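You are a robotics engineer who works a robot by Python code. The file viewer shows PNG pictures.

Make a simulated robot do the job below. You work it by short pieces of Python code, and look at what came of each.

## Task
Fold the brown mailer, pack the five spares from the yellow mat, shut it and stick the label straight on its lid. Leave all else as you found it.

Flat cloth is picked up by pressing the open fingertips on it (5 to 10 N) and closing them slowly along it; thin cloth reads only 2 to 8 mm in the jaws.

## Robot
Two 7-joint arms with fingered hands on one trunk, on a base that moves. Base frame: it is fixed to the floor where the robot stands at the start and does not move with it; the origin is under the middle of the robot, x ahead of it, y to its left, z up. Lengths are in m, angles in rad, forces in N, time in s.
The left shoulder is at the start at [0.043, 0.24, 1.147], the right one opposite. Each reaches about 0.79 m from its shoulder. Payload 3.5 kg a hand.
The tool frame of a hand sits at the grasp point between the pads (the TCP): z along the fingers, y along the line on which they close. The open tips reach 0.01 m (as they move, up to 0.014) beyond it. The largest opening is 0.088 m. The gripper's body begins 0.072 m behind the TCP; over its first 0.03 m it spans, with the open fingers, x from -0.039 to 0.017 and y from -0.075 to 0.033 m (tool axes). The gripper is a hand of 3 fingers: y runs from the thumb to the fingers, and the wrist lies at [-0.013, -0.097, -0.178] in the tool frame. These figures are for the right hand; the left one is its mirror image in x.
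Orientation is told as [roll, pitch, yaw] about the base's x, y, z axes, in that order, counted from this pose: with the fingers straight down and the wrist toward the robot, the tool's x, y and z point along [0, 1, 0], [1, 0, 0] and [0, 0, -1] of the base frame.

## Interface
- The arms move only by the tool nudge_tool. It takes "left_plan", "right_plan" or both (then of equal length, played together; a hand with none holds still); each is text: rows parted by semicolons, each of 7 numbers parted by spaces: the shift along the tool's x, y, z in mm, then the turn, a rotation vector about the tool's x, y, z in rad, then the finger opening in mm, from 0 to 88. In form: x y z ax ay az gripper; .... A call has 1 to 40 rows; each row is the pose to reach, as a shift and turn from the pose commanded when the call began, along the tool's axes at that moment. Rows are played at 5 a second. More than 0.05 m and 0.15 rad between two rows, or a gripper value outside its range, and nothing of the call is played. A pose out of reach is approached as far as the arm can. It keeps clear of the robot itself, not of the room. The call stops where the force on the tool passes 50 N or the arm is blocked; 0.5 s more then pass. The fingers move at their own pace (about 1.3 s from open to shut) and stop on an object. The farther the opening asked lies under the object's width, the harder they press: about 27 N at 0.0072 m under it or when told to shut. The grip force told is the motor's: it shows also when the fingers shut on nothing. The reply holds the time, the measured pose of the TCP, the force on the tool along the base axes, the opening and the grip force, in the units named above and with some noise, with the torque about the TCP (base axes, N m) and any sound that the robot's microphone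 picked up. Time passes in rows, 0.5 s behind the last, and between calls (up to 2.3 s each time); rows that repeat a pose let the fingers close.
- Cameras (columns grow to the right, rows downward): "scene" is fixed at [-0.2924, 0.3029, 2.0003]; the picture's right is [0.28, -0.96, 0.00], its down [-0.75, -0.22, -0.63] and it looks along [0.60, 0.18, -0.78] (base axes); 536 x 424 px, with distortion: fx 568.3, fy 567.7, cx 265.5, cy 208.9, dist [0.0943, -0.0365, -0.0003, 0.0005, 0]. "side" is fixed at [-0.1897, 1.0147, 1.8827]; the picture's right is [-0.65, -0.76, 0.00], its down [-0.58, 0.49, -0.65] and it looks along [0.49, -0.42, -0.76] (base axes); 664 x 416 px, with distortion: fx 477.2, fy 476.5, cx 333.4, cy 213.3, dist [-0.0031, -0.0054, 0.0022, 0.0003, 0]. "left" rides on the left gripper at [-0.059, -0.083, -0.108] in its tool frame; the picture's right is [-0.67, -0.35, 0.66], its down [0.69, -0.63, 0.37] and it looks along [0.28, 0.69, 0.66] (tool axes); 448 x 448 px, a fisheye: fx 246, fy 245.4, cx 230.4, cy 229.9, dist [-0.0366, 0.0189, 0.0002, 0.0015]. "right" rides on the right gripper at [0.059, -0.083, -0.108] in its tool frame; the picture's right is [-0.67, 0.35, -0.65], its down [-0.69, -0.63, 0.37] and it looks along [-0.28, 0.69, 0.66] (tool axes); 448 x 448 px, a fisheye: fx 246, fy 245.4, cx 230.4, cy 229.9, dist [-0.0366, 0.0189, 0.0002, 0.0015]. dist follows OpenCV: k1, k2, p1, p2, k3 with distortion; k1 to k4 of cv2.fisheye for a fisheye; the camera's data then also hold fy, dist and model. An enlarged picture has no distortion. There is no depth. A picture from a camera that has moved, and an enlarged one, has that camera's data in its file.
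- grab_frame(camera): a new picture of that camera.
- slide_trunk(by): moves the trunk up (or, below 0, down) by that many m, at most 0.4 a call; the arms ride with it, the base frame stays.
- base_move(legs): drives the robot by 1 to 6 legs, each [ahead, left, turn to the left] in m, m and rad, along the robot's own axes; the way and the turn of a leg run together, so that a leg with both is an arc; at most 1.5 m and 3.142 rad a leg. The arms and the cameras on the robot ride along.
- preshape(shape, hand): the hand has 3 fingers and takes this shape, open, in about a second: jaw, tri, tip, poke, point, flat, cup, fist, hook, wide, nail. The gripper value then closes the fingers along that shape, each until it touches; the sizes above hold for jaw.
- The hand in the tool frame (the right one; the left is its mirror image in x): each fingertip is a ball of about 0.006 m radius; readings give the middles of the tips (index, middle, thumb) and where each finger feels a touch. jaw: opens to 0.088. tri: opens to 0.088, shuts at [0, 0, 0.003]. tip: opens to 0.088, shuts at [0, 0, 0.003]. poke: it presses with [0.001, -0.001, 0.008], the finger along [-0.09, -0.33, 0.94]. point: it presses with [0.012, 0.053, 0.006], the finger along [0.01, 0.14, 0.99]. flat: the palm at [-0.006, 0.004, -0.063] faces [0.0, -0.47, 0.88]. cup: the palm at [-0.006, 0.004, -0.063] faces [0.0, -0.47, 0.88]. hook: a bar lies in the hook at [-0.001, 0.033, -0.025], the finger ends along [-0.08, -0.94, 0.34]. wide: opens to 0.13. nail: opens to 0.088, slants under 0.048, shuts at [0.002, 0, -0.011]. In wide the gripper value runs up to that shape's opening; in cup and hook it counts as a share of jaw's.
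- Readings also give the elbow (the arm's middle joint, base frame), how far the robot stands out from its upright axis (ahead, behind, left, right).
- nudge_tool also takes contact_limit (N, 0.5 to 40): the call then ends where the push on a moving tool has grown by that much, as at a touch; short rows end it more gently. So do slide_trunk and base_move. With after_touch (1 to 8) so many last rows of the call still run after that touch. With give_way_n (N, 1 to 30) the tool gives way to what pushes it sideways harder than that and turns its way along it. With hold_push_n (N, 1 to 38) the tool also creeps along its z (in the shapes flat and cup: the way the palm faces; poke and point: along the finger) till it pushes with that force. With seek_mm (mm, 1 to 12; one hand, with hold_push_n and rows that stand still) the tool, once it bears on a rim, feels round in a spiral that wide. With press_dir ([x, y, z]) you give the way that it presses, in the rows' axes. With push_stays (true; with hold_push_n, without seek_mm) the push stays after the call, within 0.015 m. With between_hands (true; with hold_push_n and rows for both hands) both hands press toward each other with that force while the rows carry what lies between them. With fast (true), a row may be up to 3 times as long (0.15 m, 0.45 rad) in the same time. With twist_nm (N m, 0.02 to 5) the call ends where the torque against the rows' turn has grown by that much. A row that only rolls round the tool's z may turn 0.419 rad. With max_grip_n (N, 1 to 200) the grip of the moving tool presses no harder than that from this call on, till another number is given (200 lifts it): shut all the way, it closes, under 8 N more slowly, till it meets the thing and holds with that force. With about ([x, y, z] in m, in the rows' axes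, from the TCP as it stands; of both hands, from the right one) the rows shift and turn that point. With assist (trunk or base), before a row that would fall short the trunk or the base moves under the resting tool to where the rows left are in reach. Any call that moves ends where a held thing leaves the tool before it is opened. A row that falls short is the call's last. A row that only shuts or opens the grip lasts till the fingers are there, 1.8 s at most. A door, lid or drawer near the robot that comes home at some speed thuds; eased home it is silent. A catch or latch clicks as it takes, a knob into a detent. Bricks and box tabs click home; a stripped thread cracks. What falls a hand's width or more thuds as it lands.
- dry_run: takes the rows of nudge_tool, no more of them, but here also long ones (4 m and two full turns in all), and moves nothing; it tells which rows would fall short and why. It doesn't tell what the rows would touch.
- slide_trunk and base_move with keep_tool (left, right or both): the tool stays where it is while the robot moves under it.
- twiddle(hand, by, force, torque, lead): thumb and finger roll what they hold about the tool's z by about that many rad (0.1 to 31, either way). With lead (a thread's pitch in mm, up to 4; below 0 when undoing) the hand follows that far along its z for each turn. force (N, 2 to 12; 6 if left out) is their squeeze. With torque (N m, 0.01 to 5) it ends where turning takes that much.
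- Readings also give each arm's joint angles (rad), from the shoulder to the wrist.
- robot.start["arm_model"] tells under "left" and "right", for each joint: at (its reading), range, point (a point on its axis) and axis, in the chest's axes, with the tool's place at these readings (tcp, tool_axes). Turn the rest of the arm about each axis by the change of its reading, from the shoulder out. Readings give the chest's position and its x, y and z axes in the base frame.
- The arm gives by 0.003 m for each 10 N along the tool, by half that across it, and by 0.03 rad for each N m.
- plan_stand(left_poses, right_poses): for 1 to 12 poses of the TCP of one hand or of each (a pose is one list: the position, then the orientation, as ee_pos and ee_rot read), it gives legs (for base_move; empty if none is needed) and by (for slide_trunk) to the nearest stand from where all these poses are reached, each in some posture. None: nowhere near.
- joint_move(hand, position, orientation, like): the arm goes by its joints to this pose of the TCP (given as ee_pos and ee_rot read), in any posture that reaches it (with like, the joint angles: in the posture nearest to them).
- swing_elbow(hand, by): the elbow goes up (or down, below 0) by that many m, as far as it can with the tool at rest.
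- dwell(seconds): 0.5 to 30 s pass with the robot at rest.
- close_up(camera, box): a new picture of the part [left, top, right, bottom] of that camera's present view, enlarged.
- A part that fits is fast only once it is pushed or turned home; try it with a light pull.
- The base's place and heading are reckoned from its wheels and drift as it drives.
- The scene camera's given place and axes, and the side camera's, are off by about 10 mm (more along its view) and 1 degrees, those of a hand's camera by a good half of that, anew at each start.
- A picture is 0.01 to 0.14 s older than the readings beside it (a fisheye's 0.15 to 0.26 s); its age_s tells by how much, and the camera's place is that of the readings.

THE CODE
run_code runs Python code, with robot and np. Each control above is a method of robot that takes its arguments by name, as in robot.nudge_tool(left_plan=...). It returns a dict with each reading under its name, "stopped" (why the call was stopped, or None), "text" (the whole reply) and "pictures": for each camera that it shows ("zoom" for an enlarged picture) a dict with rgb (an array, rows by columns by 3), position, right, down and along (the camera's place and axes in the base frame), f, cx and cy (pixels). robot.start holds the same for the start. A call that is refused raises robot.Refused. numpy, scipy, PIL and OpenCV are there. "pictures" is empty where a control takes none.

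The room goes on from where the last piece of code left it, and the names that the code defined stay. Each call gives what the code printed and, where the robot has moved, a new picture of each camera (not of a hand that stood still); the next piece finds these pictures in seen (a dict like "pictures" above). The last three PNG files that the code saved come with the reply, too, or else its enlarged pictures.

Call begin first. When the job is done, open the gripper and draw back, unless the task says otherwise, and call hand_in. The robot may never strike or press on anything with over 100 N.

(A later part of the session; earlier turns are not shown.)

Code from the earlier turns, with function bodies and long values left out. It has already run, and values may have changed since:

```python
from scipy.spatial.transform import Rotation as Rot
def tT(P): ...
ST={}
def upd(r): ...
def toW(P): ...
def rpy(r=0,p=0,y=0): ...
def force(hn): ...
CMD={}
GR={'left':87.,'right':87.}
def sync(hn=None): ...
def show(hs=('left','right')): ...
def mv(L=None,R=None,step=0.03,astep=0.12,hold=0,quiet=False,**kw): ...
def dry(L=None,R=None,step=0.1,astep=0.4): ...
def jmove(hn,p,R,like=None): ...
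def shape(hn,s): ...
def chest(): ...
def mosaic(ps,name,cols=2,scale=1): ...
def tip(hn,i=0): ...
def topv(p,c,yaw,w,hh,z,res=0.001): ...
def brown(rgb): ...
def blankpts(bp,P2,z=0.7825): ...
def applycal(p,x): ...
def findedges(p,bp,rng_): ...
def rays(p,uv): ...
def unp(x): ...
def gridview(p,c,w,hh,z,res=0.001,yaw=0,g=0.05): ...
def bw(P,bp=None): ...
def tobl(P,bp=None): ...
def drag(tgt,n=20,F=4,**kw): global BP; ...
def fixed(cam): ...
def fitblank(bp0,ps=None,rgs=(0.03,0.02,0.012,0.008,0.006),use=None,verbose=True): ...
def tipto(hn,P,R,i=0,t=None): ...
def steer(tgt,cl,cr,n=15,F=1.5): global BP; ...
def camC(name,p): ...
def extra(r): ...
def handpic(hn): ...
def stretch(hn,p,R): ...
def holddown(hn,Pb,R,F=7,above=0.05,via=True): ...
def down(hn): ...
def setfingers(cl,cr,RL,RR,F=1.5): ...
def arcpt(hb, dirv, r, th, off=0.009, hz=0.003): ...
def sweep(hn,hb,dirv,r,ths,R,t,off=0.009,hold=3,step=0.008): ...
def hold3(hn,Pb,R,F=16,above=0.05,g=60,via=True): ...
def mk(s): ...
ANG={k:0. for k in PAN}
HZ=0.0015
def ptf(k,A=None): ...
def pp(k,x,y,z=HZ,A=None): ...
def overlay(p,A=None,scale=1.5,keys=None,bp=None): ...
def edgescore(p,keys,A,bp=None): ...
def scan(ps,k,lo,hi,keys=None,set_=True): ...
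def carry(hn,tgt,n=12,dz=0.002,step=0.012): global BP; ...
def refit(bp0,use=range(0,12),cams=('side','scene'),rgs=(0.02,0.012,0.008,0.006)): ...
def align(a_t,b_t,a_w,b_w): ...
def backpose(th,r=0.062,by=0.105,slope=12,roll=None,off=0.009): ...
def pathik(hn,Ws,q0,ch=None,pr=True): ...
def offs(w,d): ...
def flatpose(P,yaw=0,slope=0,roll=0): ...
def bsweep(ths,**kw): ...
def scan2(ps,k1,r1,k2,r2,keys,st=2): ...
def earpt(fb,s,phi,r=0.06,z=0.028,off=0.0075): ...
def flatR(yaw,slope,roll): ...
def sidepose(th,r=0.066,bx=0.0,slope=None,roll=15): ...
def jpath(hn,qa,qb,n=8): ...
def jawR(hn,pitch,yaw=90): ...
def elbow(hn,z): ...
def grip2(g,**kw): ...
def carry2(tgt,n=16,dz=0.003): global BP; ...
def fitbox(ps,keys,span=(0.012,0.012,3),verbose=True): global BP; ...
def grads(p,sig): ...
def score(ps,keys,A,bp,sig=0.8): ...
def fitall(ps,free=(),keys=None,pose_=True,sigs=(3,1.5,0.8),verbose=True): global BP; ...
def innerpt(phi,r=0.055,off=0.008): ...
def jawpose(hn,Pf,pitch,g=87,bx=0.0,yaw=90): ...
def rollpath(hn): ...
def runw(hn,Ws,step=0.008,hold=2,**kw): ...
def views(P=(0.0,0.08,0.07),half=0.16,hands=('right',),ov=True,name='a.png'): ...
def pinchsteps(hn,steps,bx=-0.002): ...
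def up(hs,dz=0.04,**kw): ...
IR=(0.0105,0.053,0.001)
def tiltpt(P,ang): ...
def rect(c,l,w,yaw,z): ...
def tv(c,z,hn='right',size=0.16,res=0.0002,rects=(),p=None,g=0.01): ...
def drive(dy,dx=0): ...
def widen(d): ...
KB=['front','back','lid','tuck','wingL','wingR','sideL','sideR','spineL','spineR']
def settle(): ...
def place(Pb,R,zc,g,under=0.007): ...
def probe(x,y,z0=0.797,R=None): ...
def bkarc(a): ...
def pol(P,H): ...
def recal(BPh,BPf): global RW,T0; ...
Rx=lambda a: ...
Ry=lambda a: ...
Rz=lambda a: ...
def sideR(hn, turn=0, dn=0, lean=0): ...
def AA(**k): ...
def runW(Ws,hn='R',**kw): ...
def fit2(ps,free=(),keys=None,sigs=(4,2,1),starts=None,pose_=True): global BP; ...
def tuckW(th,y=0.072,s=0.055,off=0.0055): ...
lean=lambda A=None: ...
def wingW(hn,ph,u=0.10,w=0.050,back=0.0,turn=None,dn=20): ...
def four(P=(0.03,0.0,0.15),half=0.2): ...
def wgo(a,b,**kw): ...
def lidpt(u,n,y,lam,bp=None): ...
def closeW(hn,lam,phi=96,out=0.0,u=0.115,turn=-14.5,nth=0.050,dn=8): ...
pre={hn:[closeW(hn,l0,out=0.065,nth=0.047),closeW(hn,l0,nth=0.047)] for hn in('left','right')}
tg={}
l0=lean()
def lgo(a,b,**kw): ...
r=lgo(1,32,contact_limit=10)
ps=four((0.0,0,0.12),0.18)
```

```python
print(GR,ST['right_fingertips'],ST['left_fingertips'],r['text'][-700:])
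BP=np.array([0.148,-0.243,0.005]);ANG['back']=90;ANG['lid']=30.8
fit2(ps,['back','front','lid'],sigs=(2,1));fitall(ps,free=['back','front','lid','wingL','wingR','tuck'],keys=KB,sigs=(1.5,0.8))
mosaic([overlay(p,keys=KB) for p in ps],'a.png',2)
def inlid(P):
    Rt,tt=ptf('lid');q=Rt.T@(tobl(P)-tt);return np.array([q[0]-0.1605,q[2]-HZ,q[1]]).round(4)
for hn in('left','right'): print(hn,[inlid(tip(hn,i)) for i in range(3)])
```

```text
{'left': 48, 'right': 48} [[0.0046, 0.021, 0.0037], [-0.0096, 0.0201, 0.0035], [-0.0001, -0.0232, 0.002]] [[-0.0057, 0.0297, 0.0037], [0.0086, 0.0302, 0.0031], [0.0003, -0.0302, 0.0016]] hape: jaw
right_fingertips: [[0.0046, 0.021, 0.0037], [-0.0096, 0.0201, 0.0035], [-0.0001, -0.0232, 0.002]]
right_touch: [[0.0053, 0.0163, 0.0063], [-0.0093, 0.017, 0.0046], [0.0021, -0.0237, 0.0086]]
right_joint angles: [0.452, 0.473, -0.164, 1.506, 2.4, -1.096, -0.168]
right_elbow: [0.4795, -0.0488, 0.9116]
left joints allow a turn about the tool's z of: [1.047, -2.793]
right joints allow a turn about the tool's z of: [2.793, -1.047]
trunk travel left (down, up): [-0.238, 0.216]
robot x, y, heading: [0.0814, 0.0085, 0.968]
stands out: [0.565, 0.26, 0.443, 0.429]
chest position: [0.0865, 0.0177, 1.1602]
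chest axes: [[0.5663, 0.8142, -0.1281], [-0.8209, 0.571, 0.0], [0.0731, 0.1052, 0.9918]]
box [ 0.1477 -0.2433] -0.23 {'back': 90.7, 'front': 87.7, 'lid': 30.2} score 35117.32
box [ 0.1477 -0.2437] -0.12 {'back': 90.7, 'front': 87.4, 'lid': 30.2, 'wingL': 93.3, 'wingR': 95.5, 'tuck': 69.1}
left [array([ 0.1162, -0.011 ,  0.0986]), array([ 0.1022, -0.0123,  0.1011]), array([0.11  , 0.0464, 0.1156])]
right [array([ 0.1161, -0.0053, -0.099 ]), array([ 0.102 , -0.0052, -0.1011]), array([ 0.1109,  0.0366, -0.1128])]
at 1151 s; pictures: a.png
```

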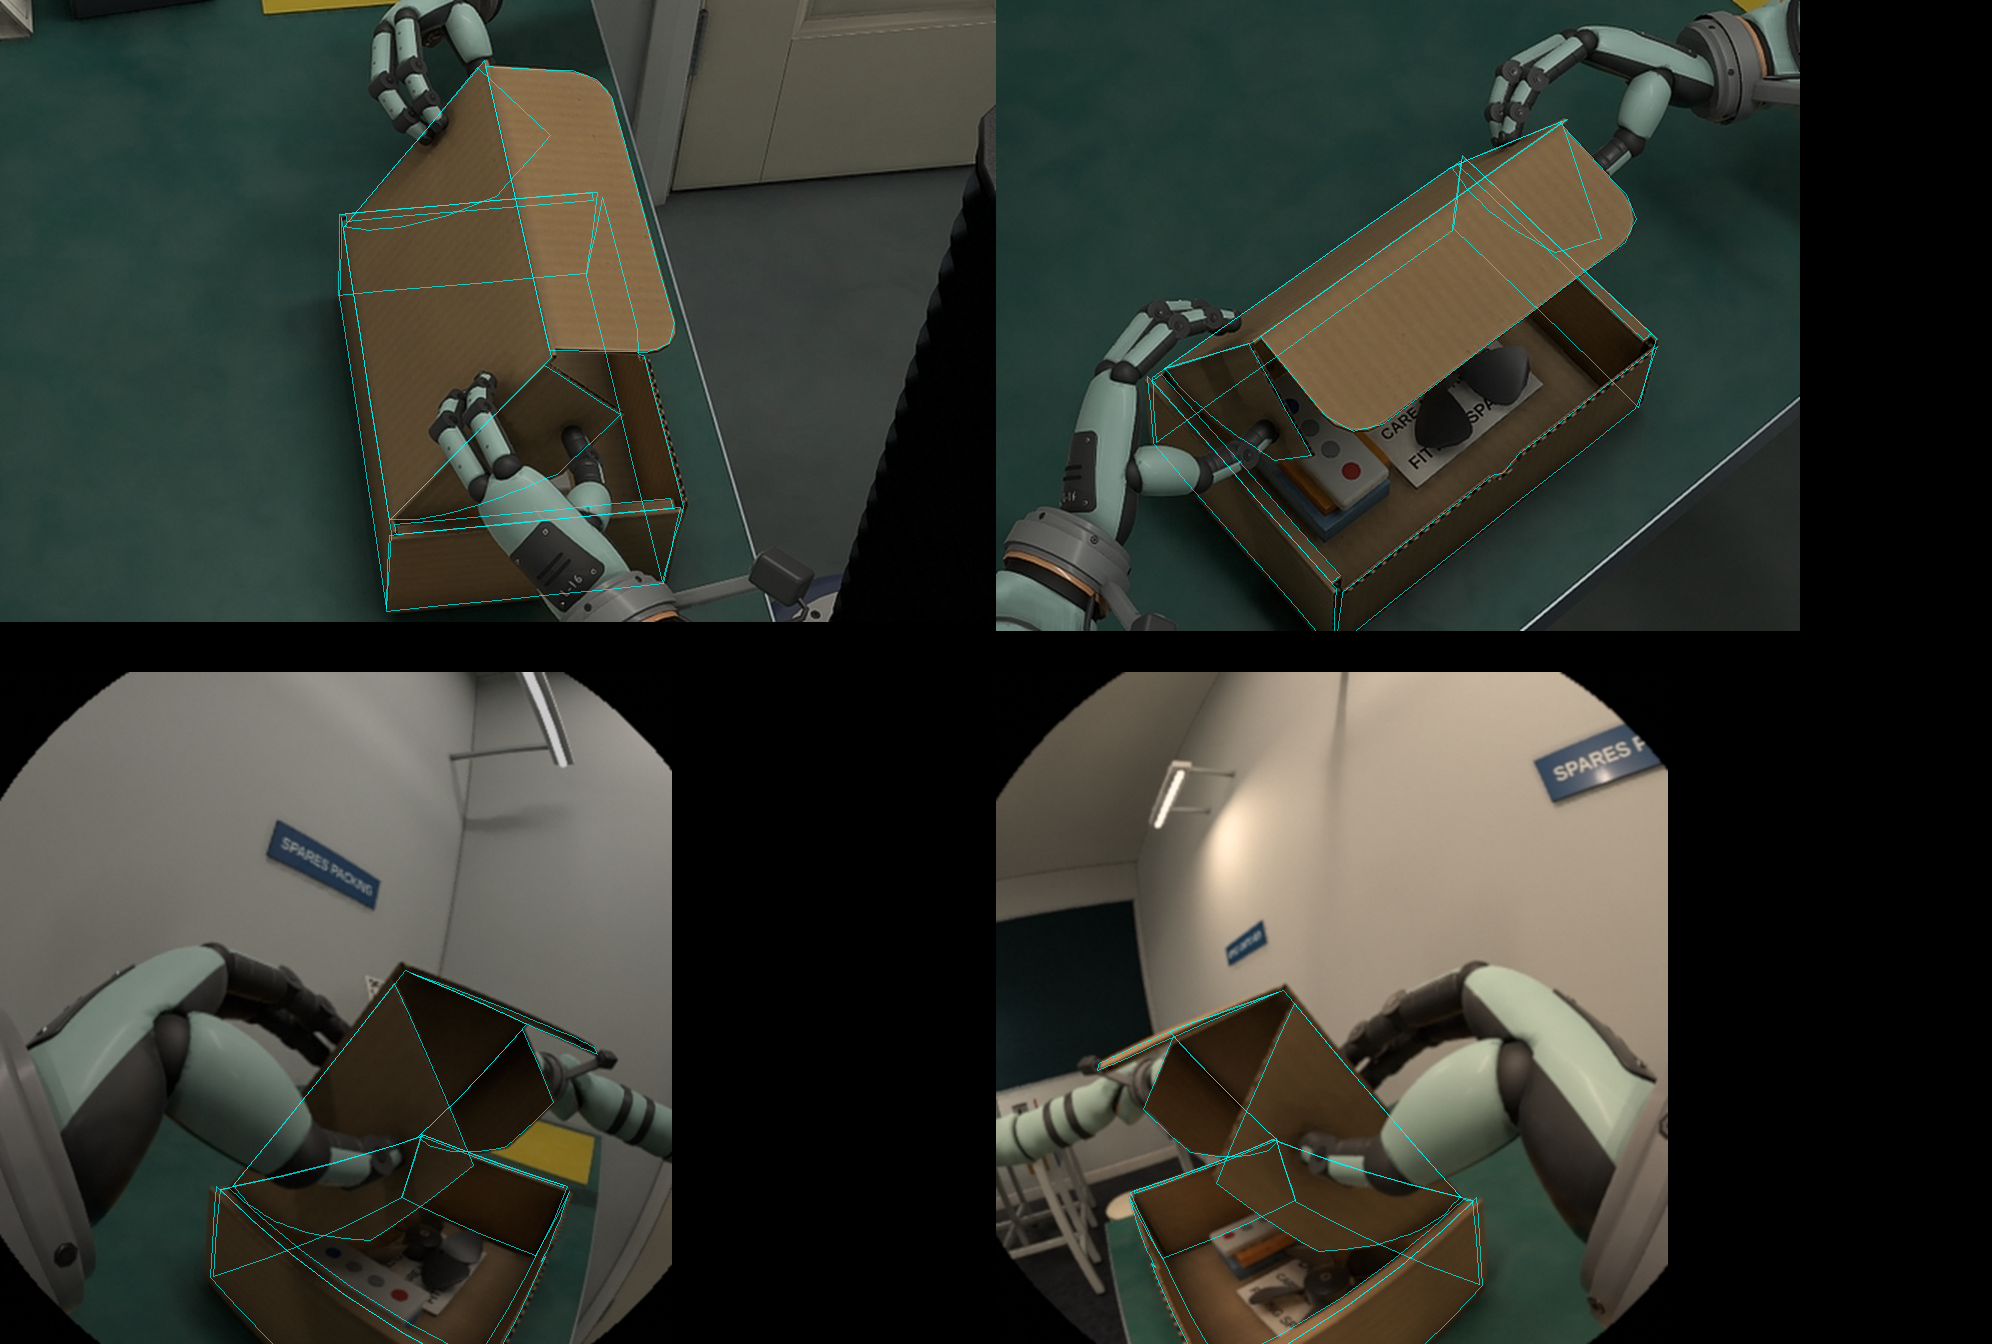

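```python
def rotH(pr,d,extra_=np.zeros(3)):
    Hn=bw(pp('lid',0.1605,0,HZ));ax=Rz(np.degrees(BP[2]))@np.array([0,-1.,0]);Q=Rot.from_rotvec(ax*np.radians(d)).as_matrix()
    return (Hn+Q@(pr[0]+extra_-Hn),Q@pr[1])
lam=lean();nvec=Rz(np.degrees(BP[2]))@np.array([-np.cos(np.radians(lam)),0,-np.sin(np.radians(lam))])
cL,cR=[(CMD[k][0].copy(),CMD[k][1].copy()) for k in('left','right')]
ds=np.linspace(0,25,14)[1:]
r=mv(L=[rotH(cL,d,(nvec*0.003+[0,-0.001,0])*min(1,d/6)) for d in ds],R=[rotH(cR,d) for d in ds],step=0.006,hold=3,contact_limit=10);print(force('left'),force('right'))
ps=four((0.0,0,0.10),0.17);ANG['lid']+=25;fitall(ps,free=['back','lid','wingL','wingR','tuck'],keys=KB,sigs=(2,1))
mosaic([overlay(p,keys=KB) for p in ps],'a.png',2)
for hn in('left','right'): print(hn,[inlid(tip(hn,i)) for i in range(3)],ST[hn+'_joint angles'],toW(ST[hn+'_elbow']))
```

```text
>> left_touch: [-, -, [-0.0022, -0.0312, 0.0094]] | right_touch: [[0.0047, 0.017, 0.0053], [-0.0095, 0.0148, 0.005], [0.0018, -0.0259, 0.0088]]
left p [ 0.1251 -0.1367  0.9056] rpy [-61.5 -53.9 -23.7] F [-0.5  1.1 -0.3] w 0.0498 gf 0.1 jaw
right p [ 0.1315 -0.3514  0.9115] rpy [ 60.6 -53.9  26.7] F [ 0.8 -1.4  1.9] w 0.0315 gf 0.8 jaw
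[-0.5131  1.1031 -0.3   ] [ 0.8216 -1.3766  1.9   ]
box [ 0.1461 -0.2433] -0.32 {'back': 89.9, 'lid': 55.2, 'wingL': 95.3, 'wingR': 98.7, 'tuck': 68.9}
left [array([ 0.116 , -0.0061,  0.0948]), array([ 0.1029, -0.0071,  0.0977]), array([0.1104, 0.0518, 0.1101])] [0.318, 0.325, -0.047, 1.47, 2.532, -1.312, -0.698] [-0.2035  0.0842  0.8815]
right [array([ 0.113 , -0.0061, -0.0986]), array([ 0.0989, -0.0062, -0.1007]), array([ 0.1076,  0.0363, -0.1135])] [0.374, 0.312, -0.037, 1.422, 2.531, -1.384, -0.646] [-0.1919 -0.5662  0.8869]
at 1155 s; pictures: scene, right, left, side, a.png
```

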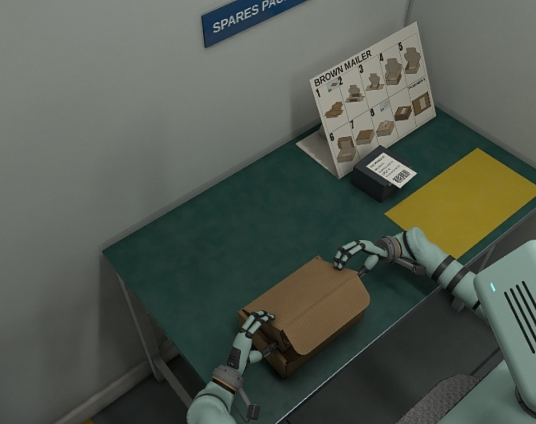

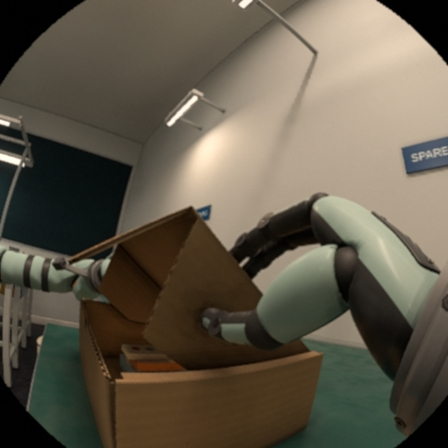

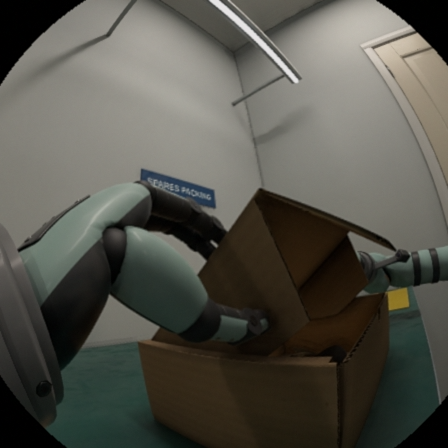

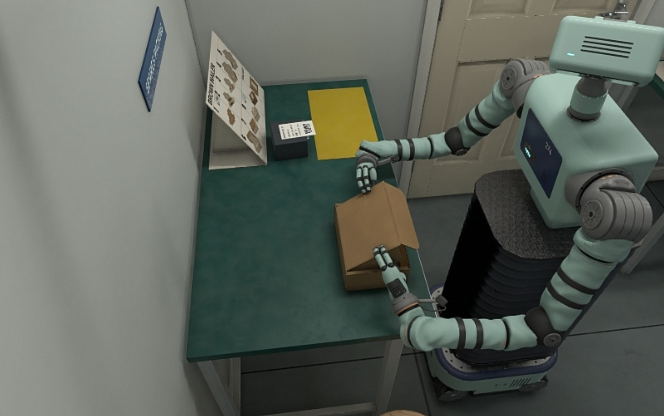

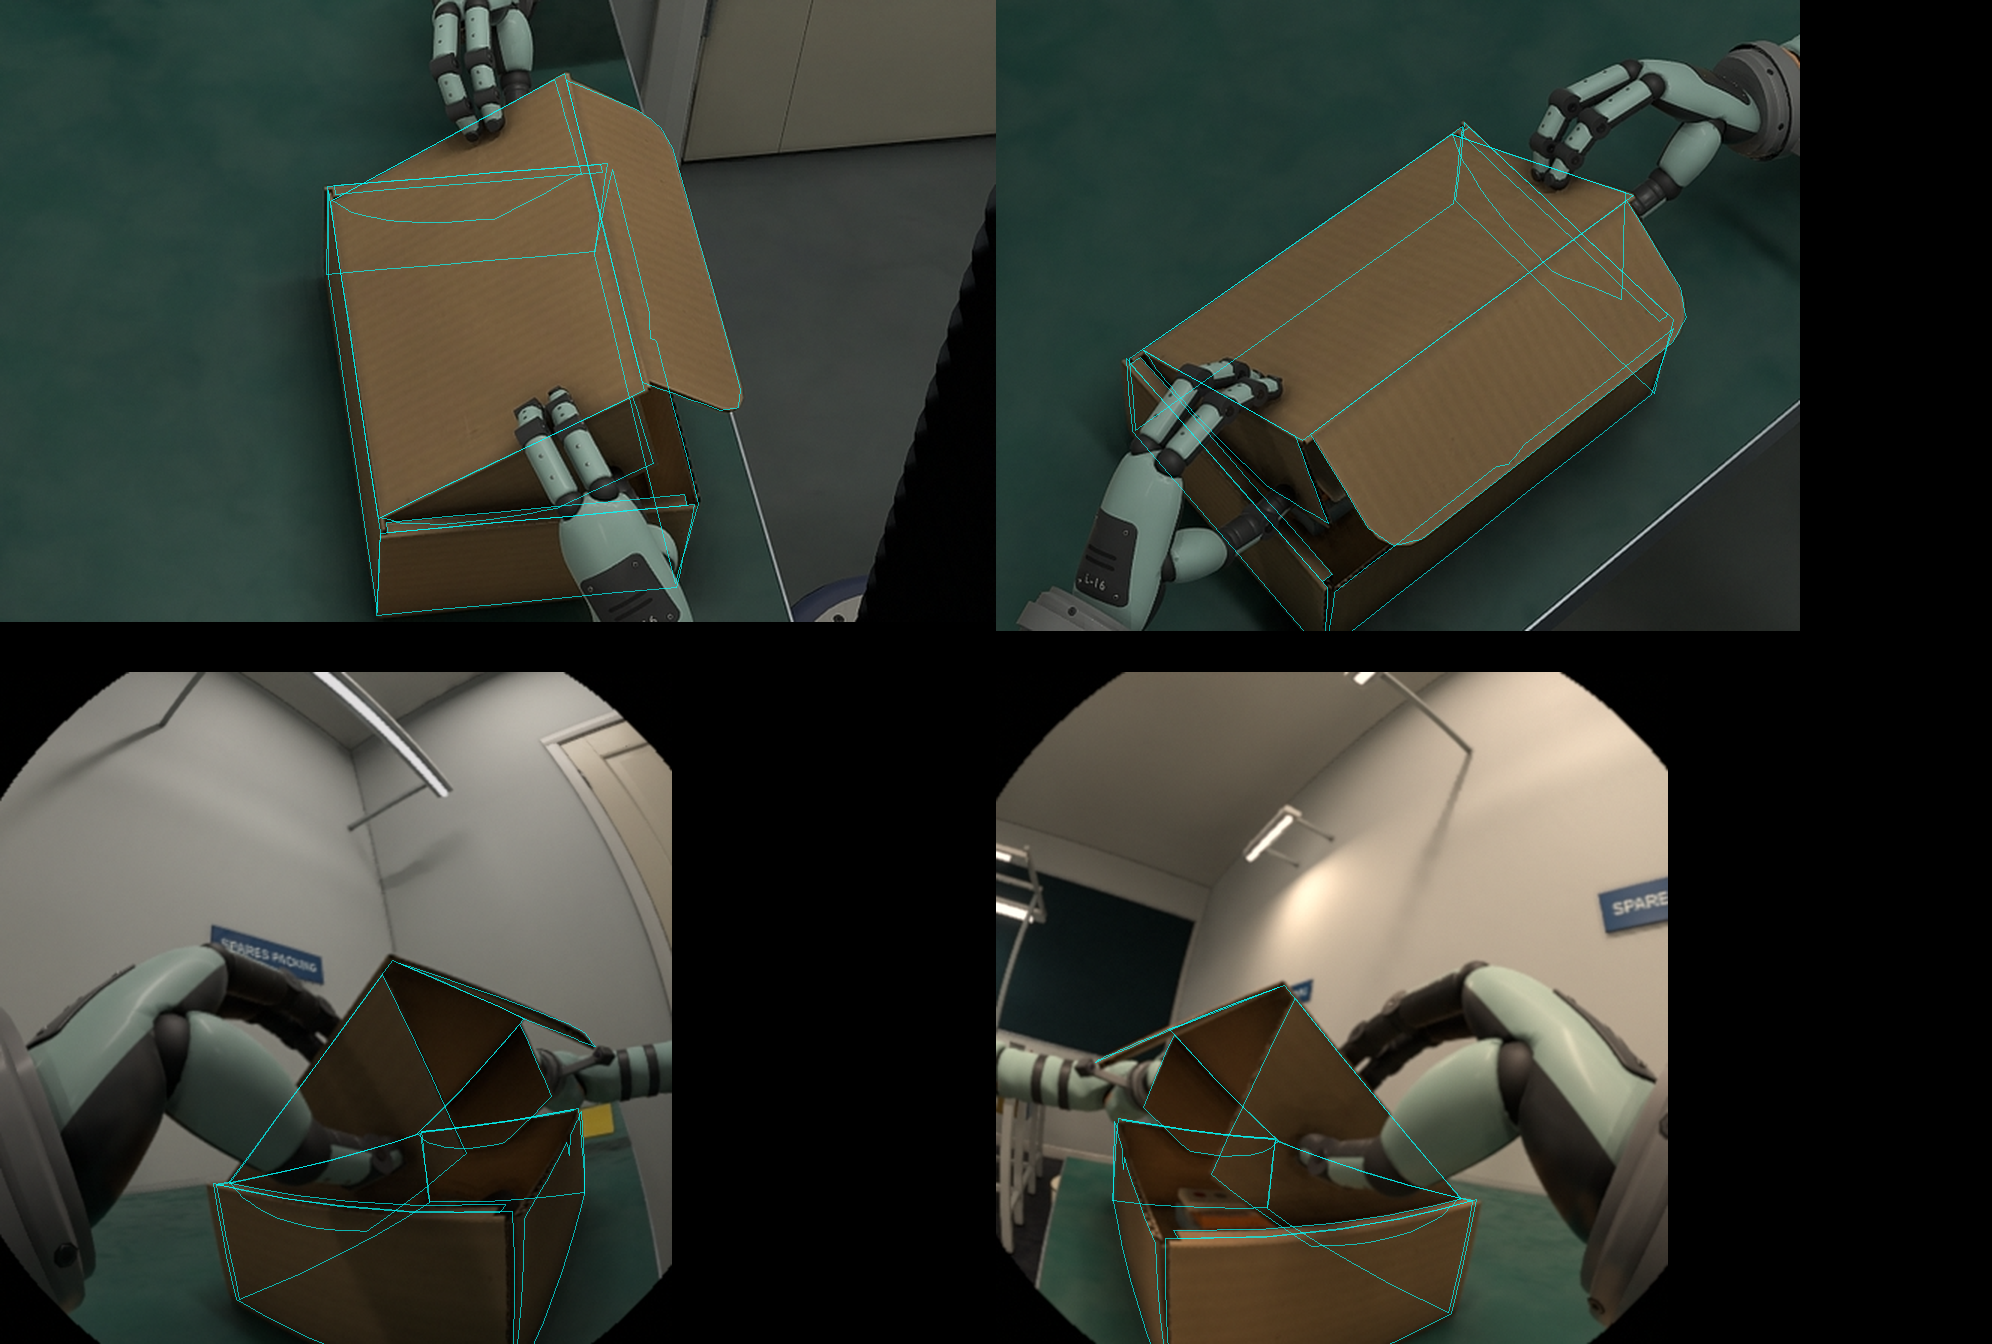

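```python
lam=lean();uvec=Rz(np.degrees(BP[2]))@np.array([-np.sin(np.radians(lam)),0,np.cos(np.radians(lam))]);nvec=Rz(np.degrees(BP[2]))@np.array([-np.cos(np.radians(lam)),0,-np.sin(np.radians(lam))])
def yawoff(hn,a,shift=np.zeros(3)):
    s=1 if hn=='right' else -1;Q=Rot.from_rotvec(uvec*np.radians(s*a)).as_matrix();c=(tip(hn,0)+tip(hn,1))/2;p_,R_=CMD[hn]
    return (c+Q@(p_-c)+shift,Q@R_)
tl,tr=yawoff('left',16),yawoff('right',18,np.array([0,0.004,0]))
print(inlid(tl[0]+tl[1]@ST['left_fingertips'][2]),inlid(tr[0]+tr[1]@ST['right_fingertips'][2]))
r=mv(L=tl,R=tr,step=0.004,astep=0.04,hold=2,contact_limit=6);show()
def pressW(lam,u=0.125,y=0.04,off=0.008,hn='left'):
    R=Rz(np.degrees(BP[2]))@Ry((90-lam)*0.4)@rpy(0,0,-80 if hn=='left' else 80)
    return tipto(hn,lidpt(u,-off,y,lam),R,t=[-0.001 if hn=='left' else 0.001,0.001,0.002])
p_,R_=CMD['left'];w1=pressW(lam,off=0.04)
WL=[(p_-nvec*0.015+[0,0.04,0],R_),(p_+[0.01,0.05,0.07],Rot.from_rotvec(0.5*Rot.from_matrix(w1[1]@R_.T).as_rotvec()).as_matrix()@R_),(w1[0]+[0,0.07,0.04],w1[1])]
dry(L=WL+[w1,pressW(lam),pressW(90)])
ps=four((0.0,0,0.10),0.17);fitall(ps,free=['lid','wingL','wingR'],keys=KB,sigs=(2,1))
mosaic([overlay(p,keys=KB) for p in ps],'a.png',2)
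```

```text
[0.1105 0.045  0.1262] [ 0.108  0.032 -0.121]
  >> left_touch: [[-0.006, 0.0262, 0.0051], -, -]
left p [ 0.1285 -0.1272  0.9109] rpy [-45.2 -46.8 -45.9] F [-0.2 -0.2  0.1] w 0.0487 gf 0.0 jaw
right p [ 0.1309 -0.3537  0.9146] rpy [ 42.7 -44.9  50.9] F [-0.7 -0.1 -0.2] w 0.0471 gf 0.1 jaw
left p [ 0.1285 -0.1272  0.9109] rpy [-45.2 -46.8 -45.9] F [-0.2 -0.2  0.1] w 0.0487 gf 0.0 jaw
right p [ 0.1309 -0.3537  0.9146] rpy [ 42.7 -44.9  50.9] F [-0.7 -0.1 -0.2] w 0.0471 gf 0.1 jaw
every row is in reach
left fingertips at the last pose, as now bent (base frame): [[0.327, 0.387, 0.867], [0.333, 0.401, 0.867], [0.274, 0.418, 0.867]]
box [ 0.1457 -0.2429] -0.32 {'lid': 54.4, 'wingL': 85.9, 'wingR': 99.5}
at 1157 s; pictures: scene, right, left, side, a.png
```

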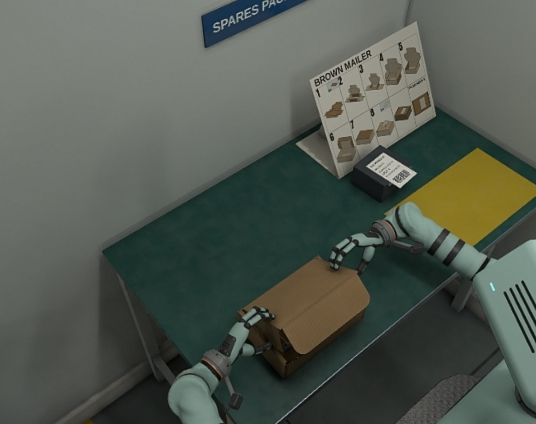

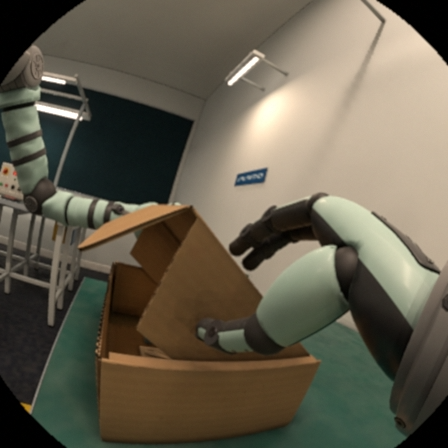

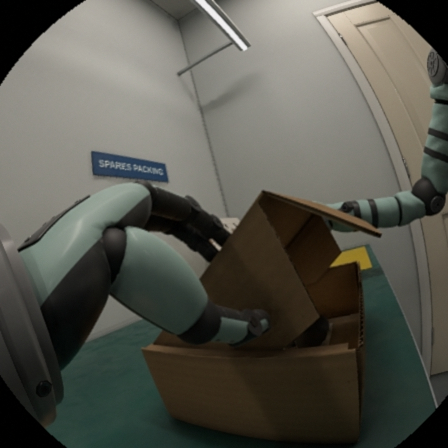

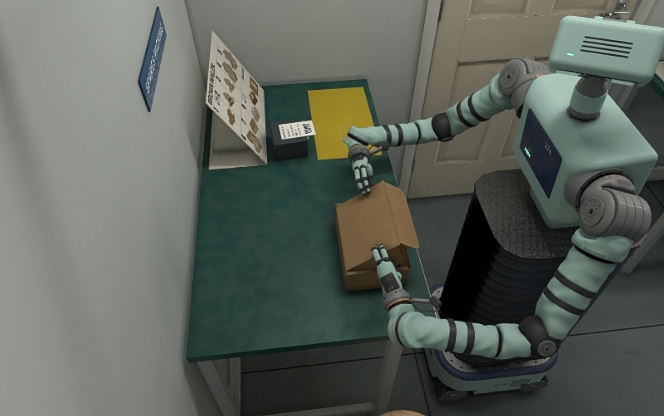

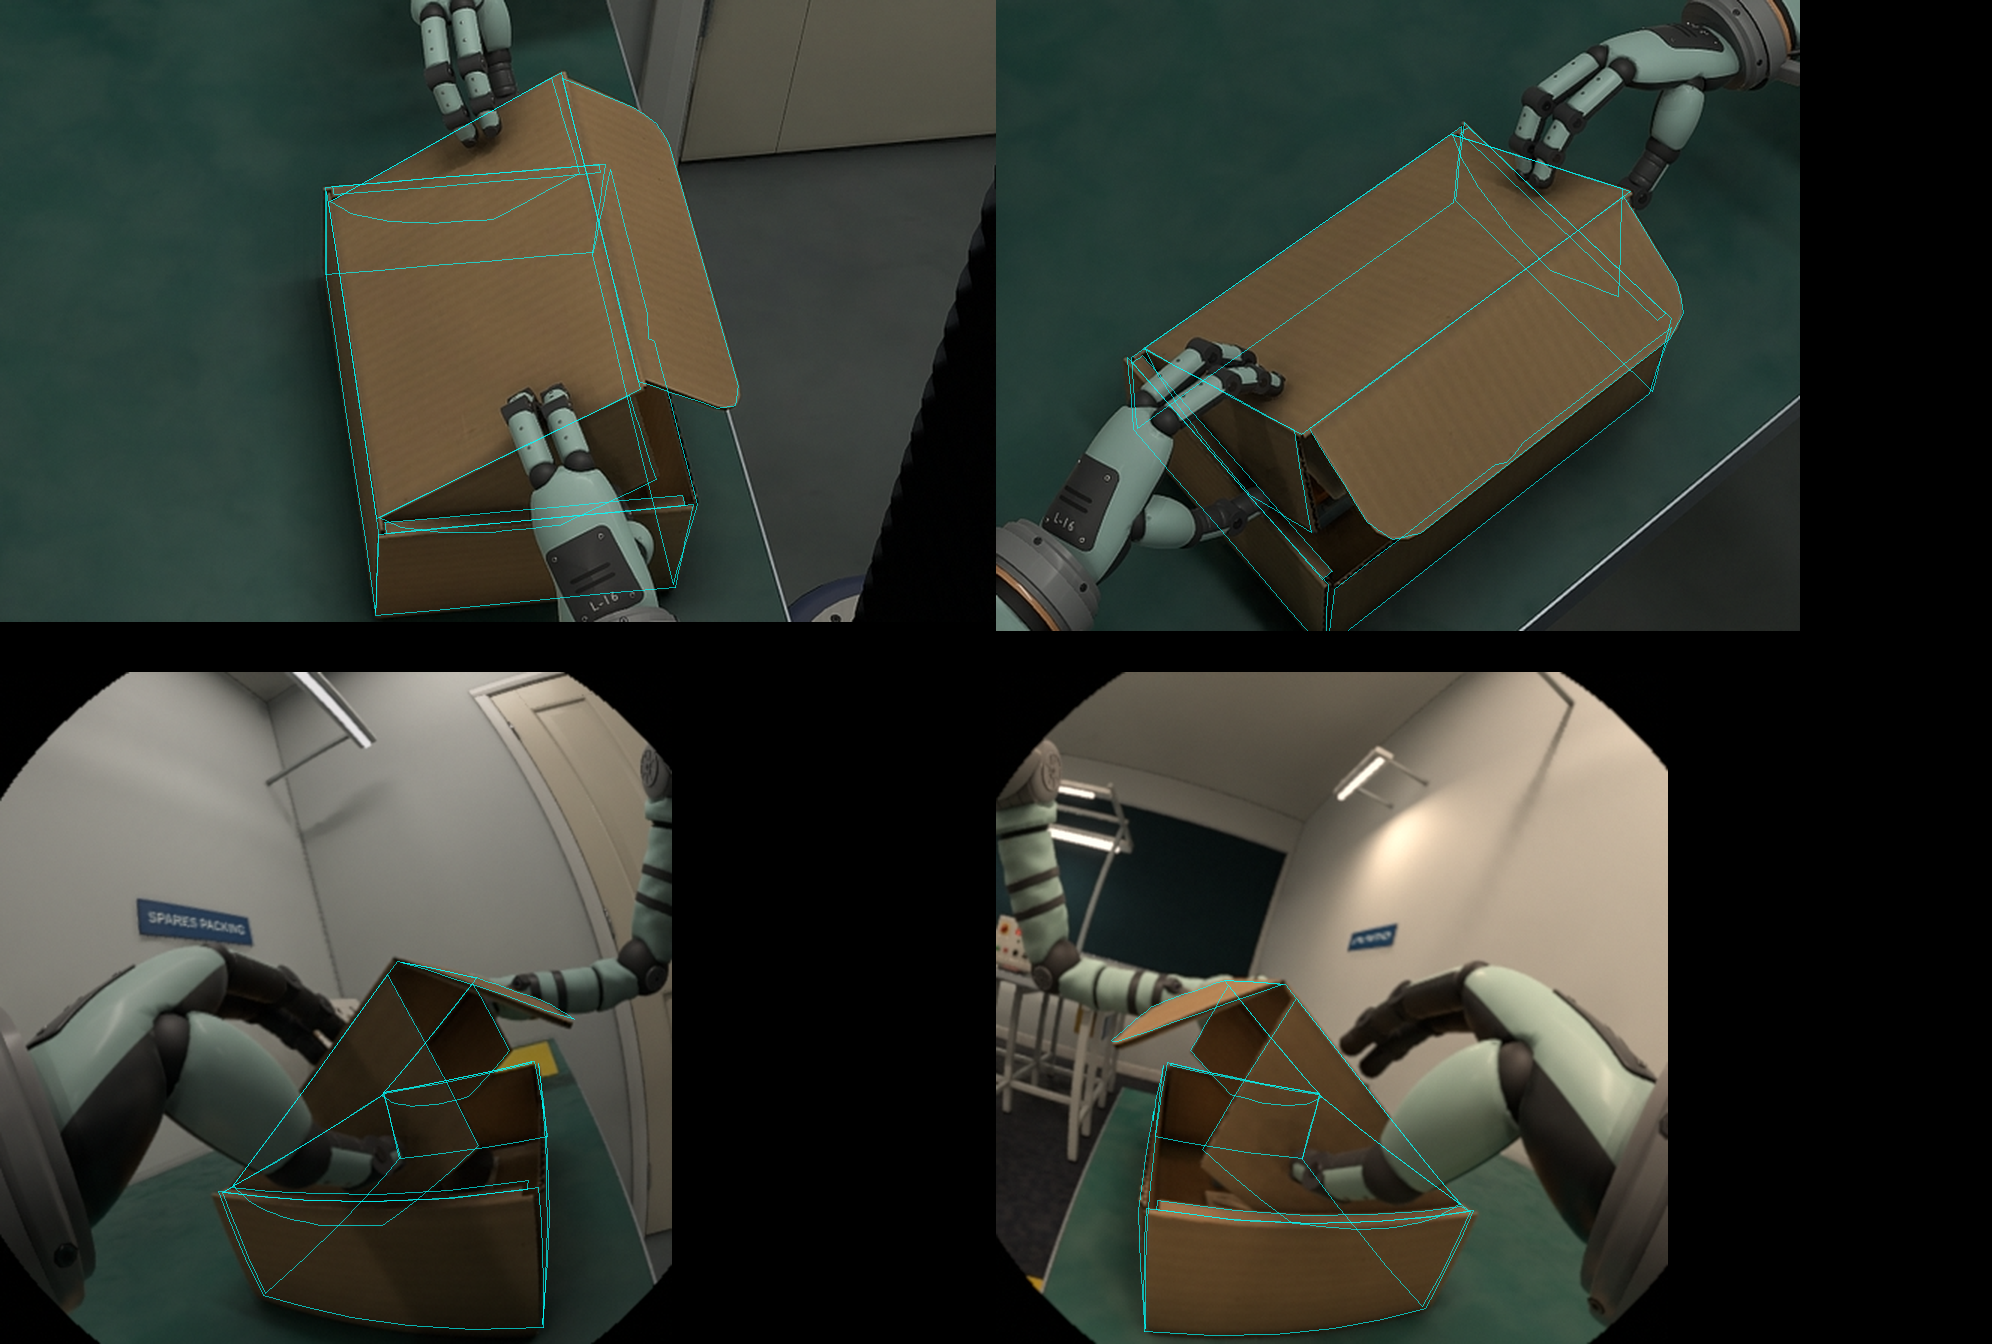

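```python
ANG['wingR']=86
mv(R=(CMD['right'][0]+nvec*0.006,),step=0.003,quiet=True)
p_,R_=CMD['left'];lam=lean();w1=pressW(lam,off=0.04)
WL=[(p_-nvec*0.015+[0,0.03,0],R_),(p_+[0.01,0.05,0.07],Rot.from_rotvec(0.5*Rot.from_matrix(w1[1]@R_.T).as_rotvec()).as_matrix()@R_),(w1[0]+[0,0.05,0.04],w1[1])]
mv(L=WL,quiet=True)
shape('left','poke');print(ST['left_fingertips'],GR)
mv(L=w1,quiet=True)
r=mv(L=pressW(lam,off=0.007),step=0.004,contact_limit=2,hold=2);show()
ps=four((0.0,0,0.10),0.17);fitall(ps,free=['lid'],keys=KB,sigs=(2,1))
mosaic([overlay(p,keys=KB) for p in ps],'a.png',2);print(inlid(tip('left',0)),ST['left_joint angles'])
```

```text
>> right_touch: [[0.0051, 0.0259, 0.0058], -, -]
[[-0.0008, 0.0059, 0.0036], [0.007, -0.0032, -0.0339], [-0.0089, 0.0021, -0.0332]] {'left': 0.0, 'right': 48}
  >> right_touch: [[0.0052, 0.026, 0.0067], -, -]
left p [ 0.1314 -0.203   0.9406] rpy [-14.1   2.7 -80.5] F [0.  0.6 0.3] w 0.0 gf 0.1 poke
left p [ 0.1314 -0.203   0.9406] rpy [-14.1   2.7 -80.5] F [0.  0.6 0.3] w 0.0 gf 0.1 poke
right p [ 0.128  -0.353   0.9088] rpy [ 42.8 -44.9  50.8] F [ 1.2 -0.3  1.1] w 0.0475 gf 0.0 jaw
box [ 0.1449 -0.2421] -0.59 {'lid': 54.8}
[ 0.1262 -0.007   0.0387] [1.117, 0.634, -0.744, 1.536, 2.089, -1.663, 0.126]
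at 1166 s; pictures: scene, right, left, side, a.png
```

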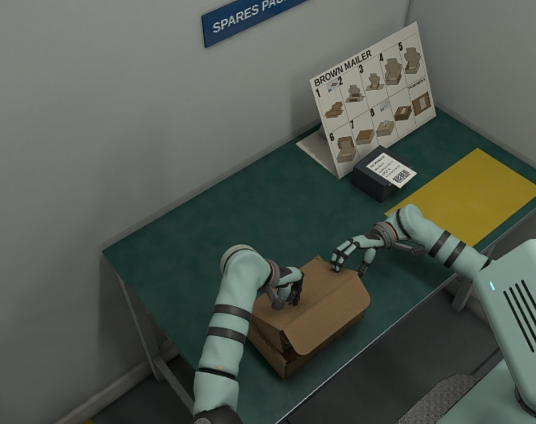

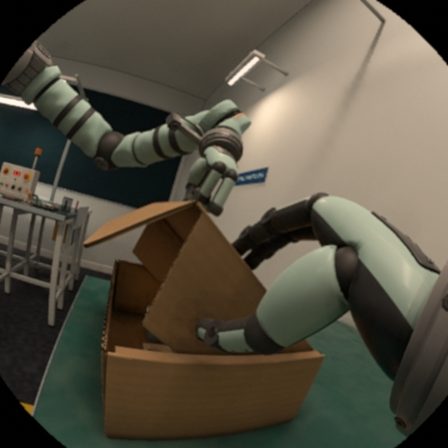

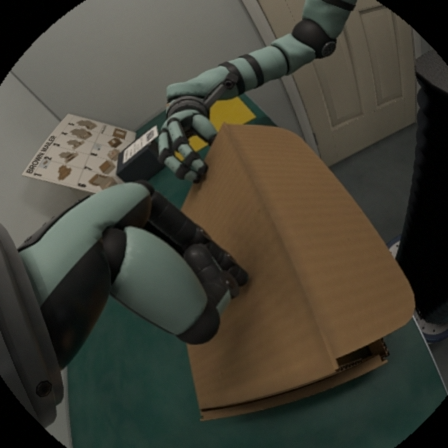

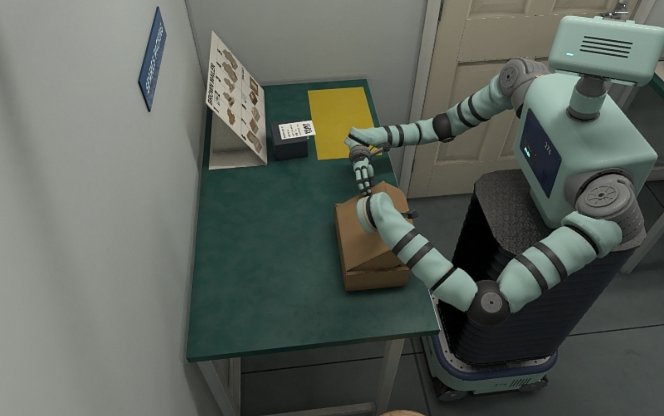

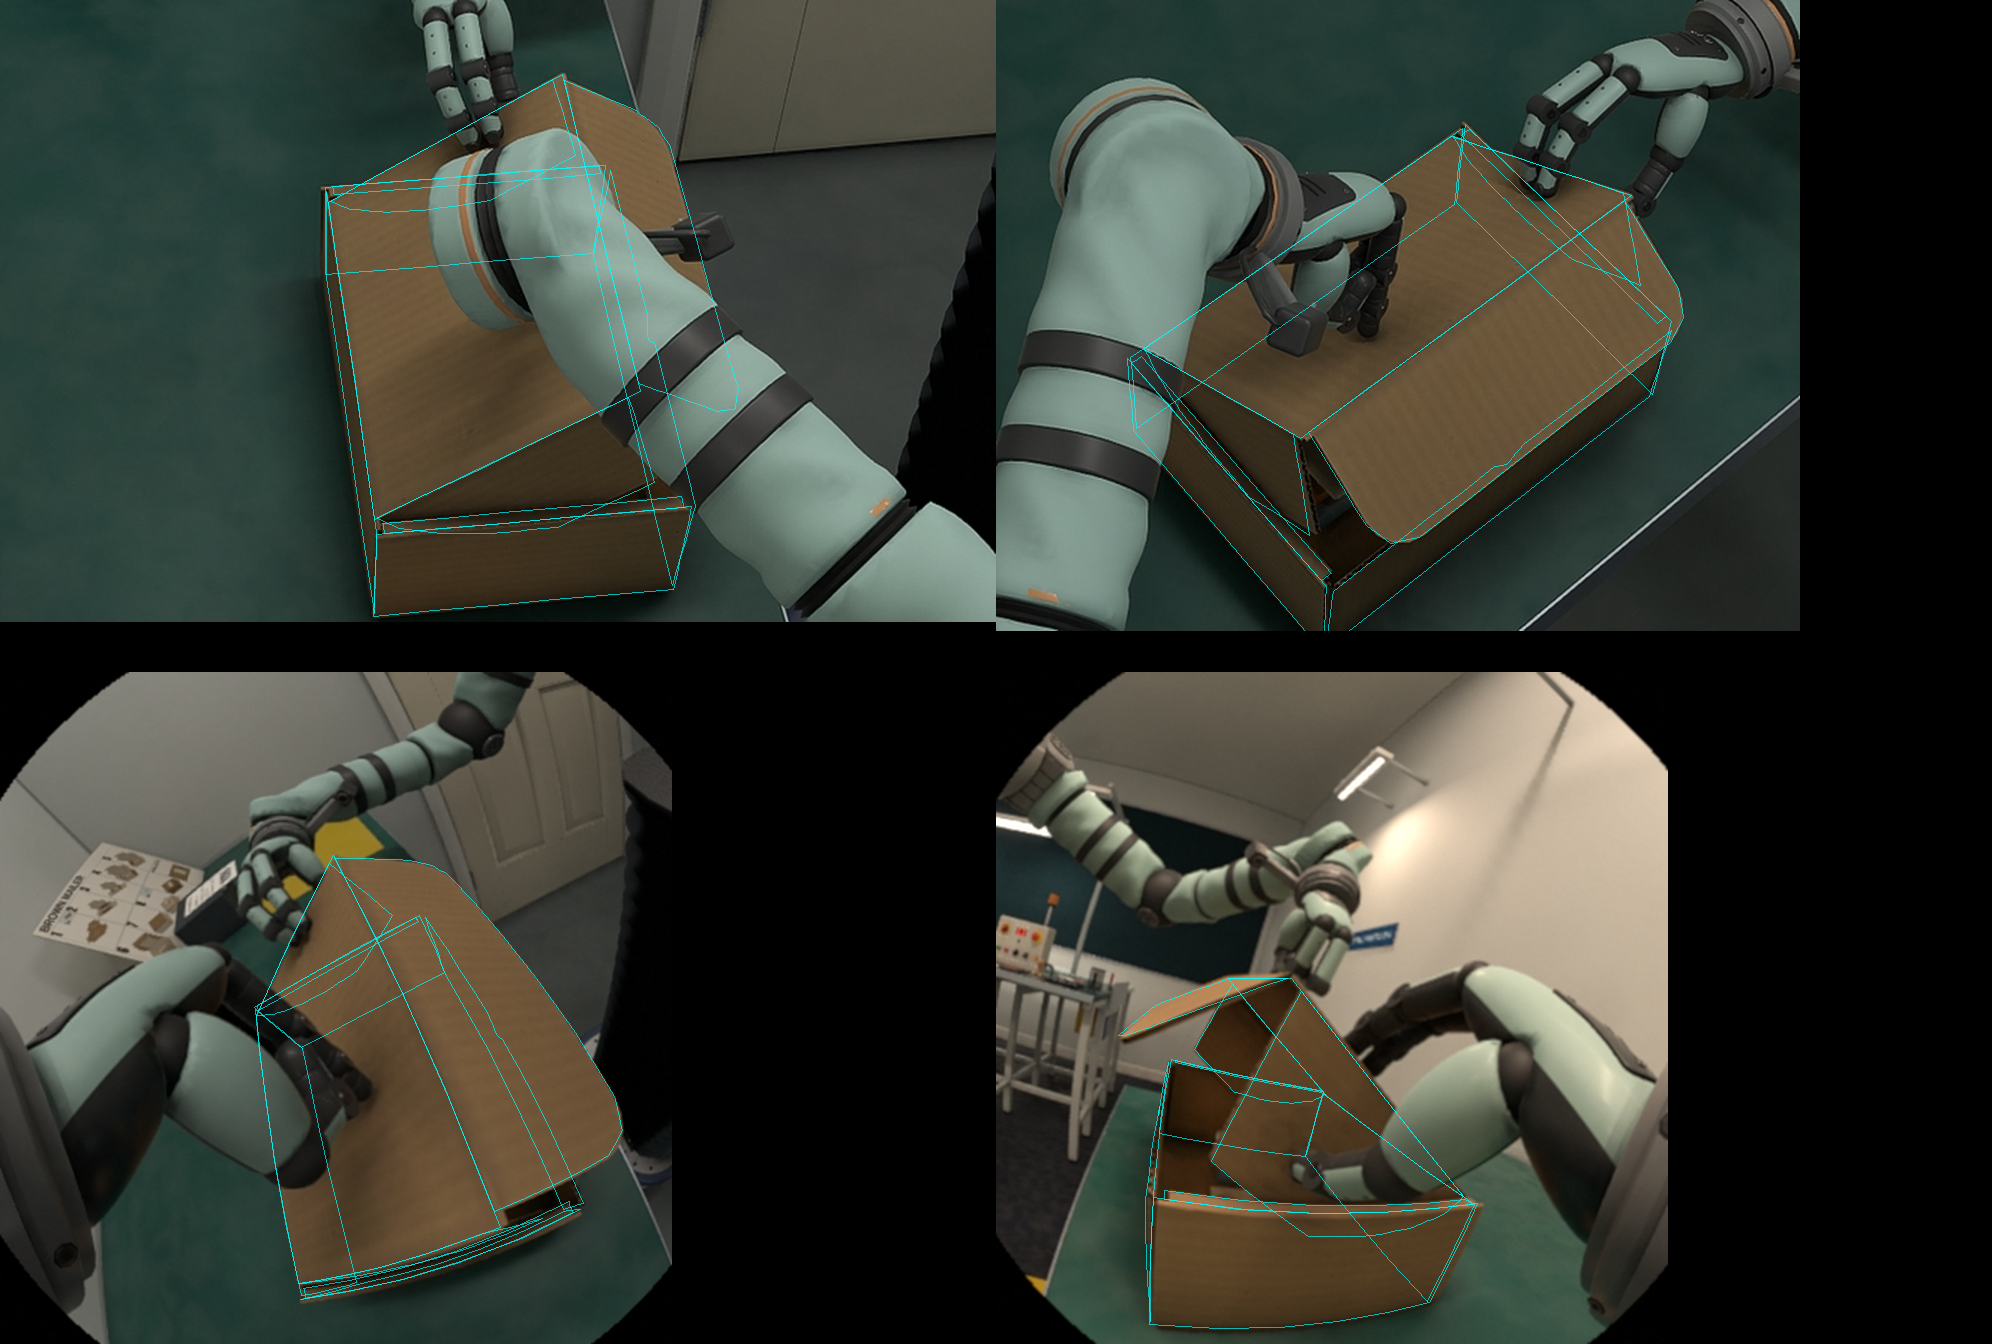

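```python
p_,R_=CMD['right']
def tuckP(lam,th,s=0.047,y=-0.02,off=0.0075):
    A=AA(lid=lam+90-ANG['back'],tuck=th)
    return tipto('right',bw(pp('tuck',0.3195+s,y,HZ-off,A)),rpy(0,-38,40),t=IR)
lam=lean();w0=tuckP(lam,69,off=0.04)
WR=[(p_-nvec*0.015+[0,-0.035,0],R_),(p_+[-0.02,-0.07,0.05],Rot.from_rotvec(0.5*Rot.from_matrix(w0[1]@R_.T).as_rotvec()).as_matrix()@R_),(w0[0]+[0.0,-0.13,0.01],w0[1])]
dry(R=WR+[w0,tuckP(55,69),tuckP(59,104),tuckP(69,104)])
print(w0[0],stretch('right',*w0),stretch('right',*WR[-1]))
```

```text
right hand would fall short: row 6, 7 (row 6: joint 4 at its end (1 is at the shoulder); short by 0.044 m and 0.0 rad; another posture of the arm reaches the last pose; with assist the robot looks for a place from which the rows are in reach)
right fingertips at the last pose, as now bent (base frame): [[0.337, 0.323, 0.855], [0.351, 0.323, 0.856], [0.346, 0.275, 0.819]]
[ 0.01   -0.2961  0.9273] 0.23869344712925677 0.23817597022784243
at 1166 s; pictures: scene, side
```

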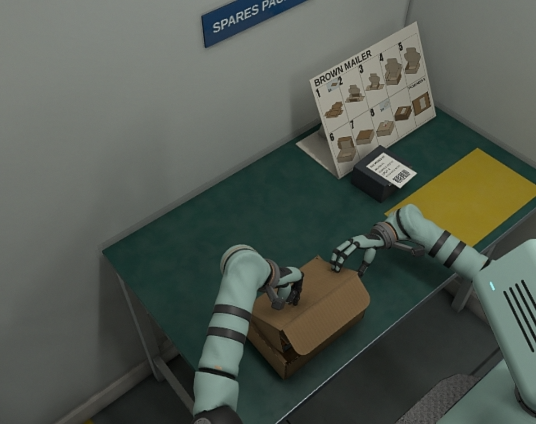

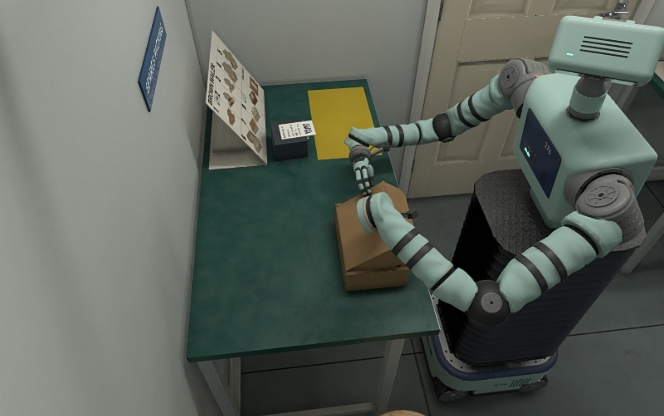

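```python
r=upd(robot.slide_trunk(by=0.09,keep_tool='both'));extra(r);sync();show();print(chest()[0])
p_,R_=CMD['right'];w0=tuckP(lam,69,off=0.03)
WR=[(p_-nvec*0.015+[0,-0.035,0],R_),(p_+[-0.02,-0.07,0.04],Rot.from_rotvec(0.5*Rot.from_matrix(w0[1]@R_.T).as_rotvec()).as_matrix()@R_),(w0[0]+[0.01,-0.14,0.0],w0[1])]
dry(R=WR+[w0,tuckP(55,69),tuckP(59,104),tuckP(69,104)])
print(stretch('right',*w0),stretch('right',*WR[-1]),stretch('left',*CMD['left']))
```

```text
>> right_touch: [[0.0048, 0.0266, 0.0061], -, -]
left p [ 0.1327 -0.2007  0.9402] rpy [-14.4   2.8 -80.5] F [0.5 0.3 0.5] w 0.0 gf 0.1 poke
right p [ 0.1287 -0.353   0.9076] rpy [ 42.8 -44.9  50.8] F [ 0.7 -0.1  1.1] w 0.0474 gf 0.0 jaw
[-0.3615 -0.2435  1.2514]
every row is in reach
right fingertips at the last pose, as now bent (base frame): [[0.336, 0.323, 0.855], [0.35, 0.324, 0.856], [0.346, 0.276, 0.819]]
0.3352461046688815 0.34799946002200305 0.5198785930500991
at 1168 s; pictures: scene, side
```

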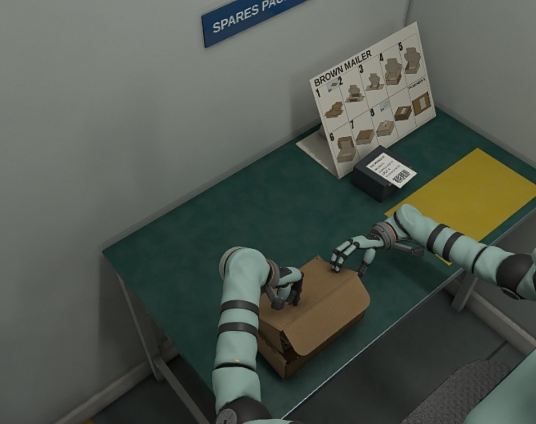

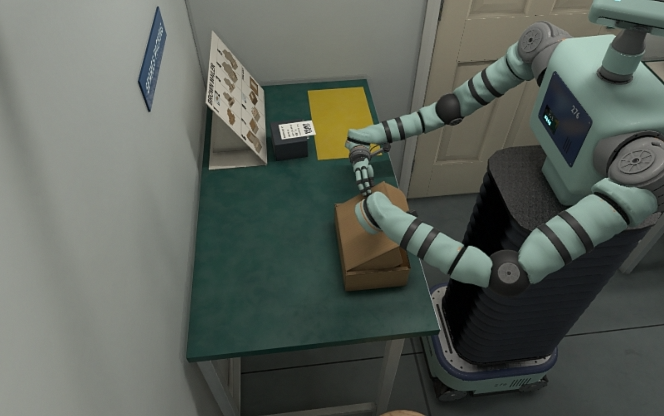

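```python
mv(R=WR,quiet=True)
shape('right','point');print(ST['right_fingertips'])
mv(R=w0,hold=3,contact_limit=3);settle()
ps=four((-0.02,0,0.10),0.17);fitall(ps,free=['back','front','lid','tuck'],keys=KB,sigs=(1.5,0.8))
mosaic([overlay(p,keys=KB) for p in ps],'a.png',2);print(inlid(tip('left',0)),ST['right_joint angles'],force('left'))
```

```text
Traceback (most recent call last):
  File "code164", line 1, in <module>
    mv(R=WR,quiet=True)
    ~~^^^^^^^^^^^^^^^^^
RuntimeError: stretch right 0.573
at 1168 s; pictures: none, as the robot has not moved
```

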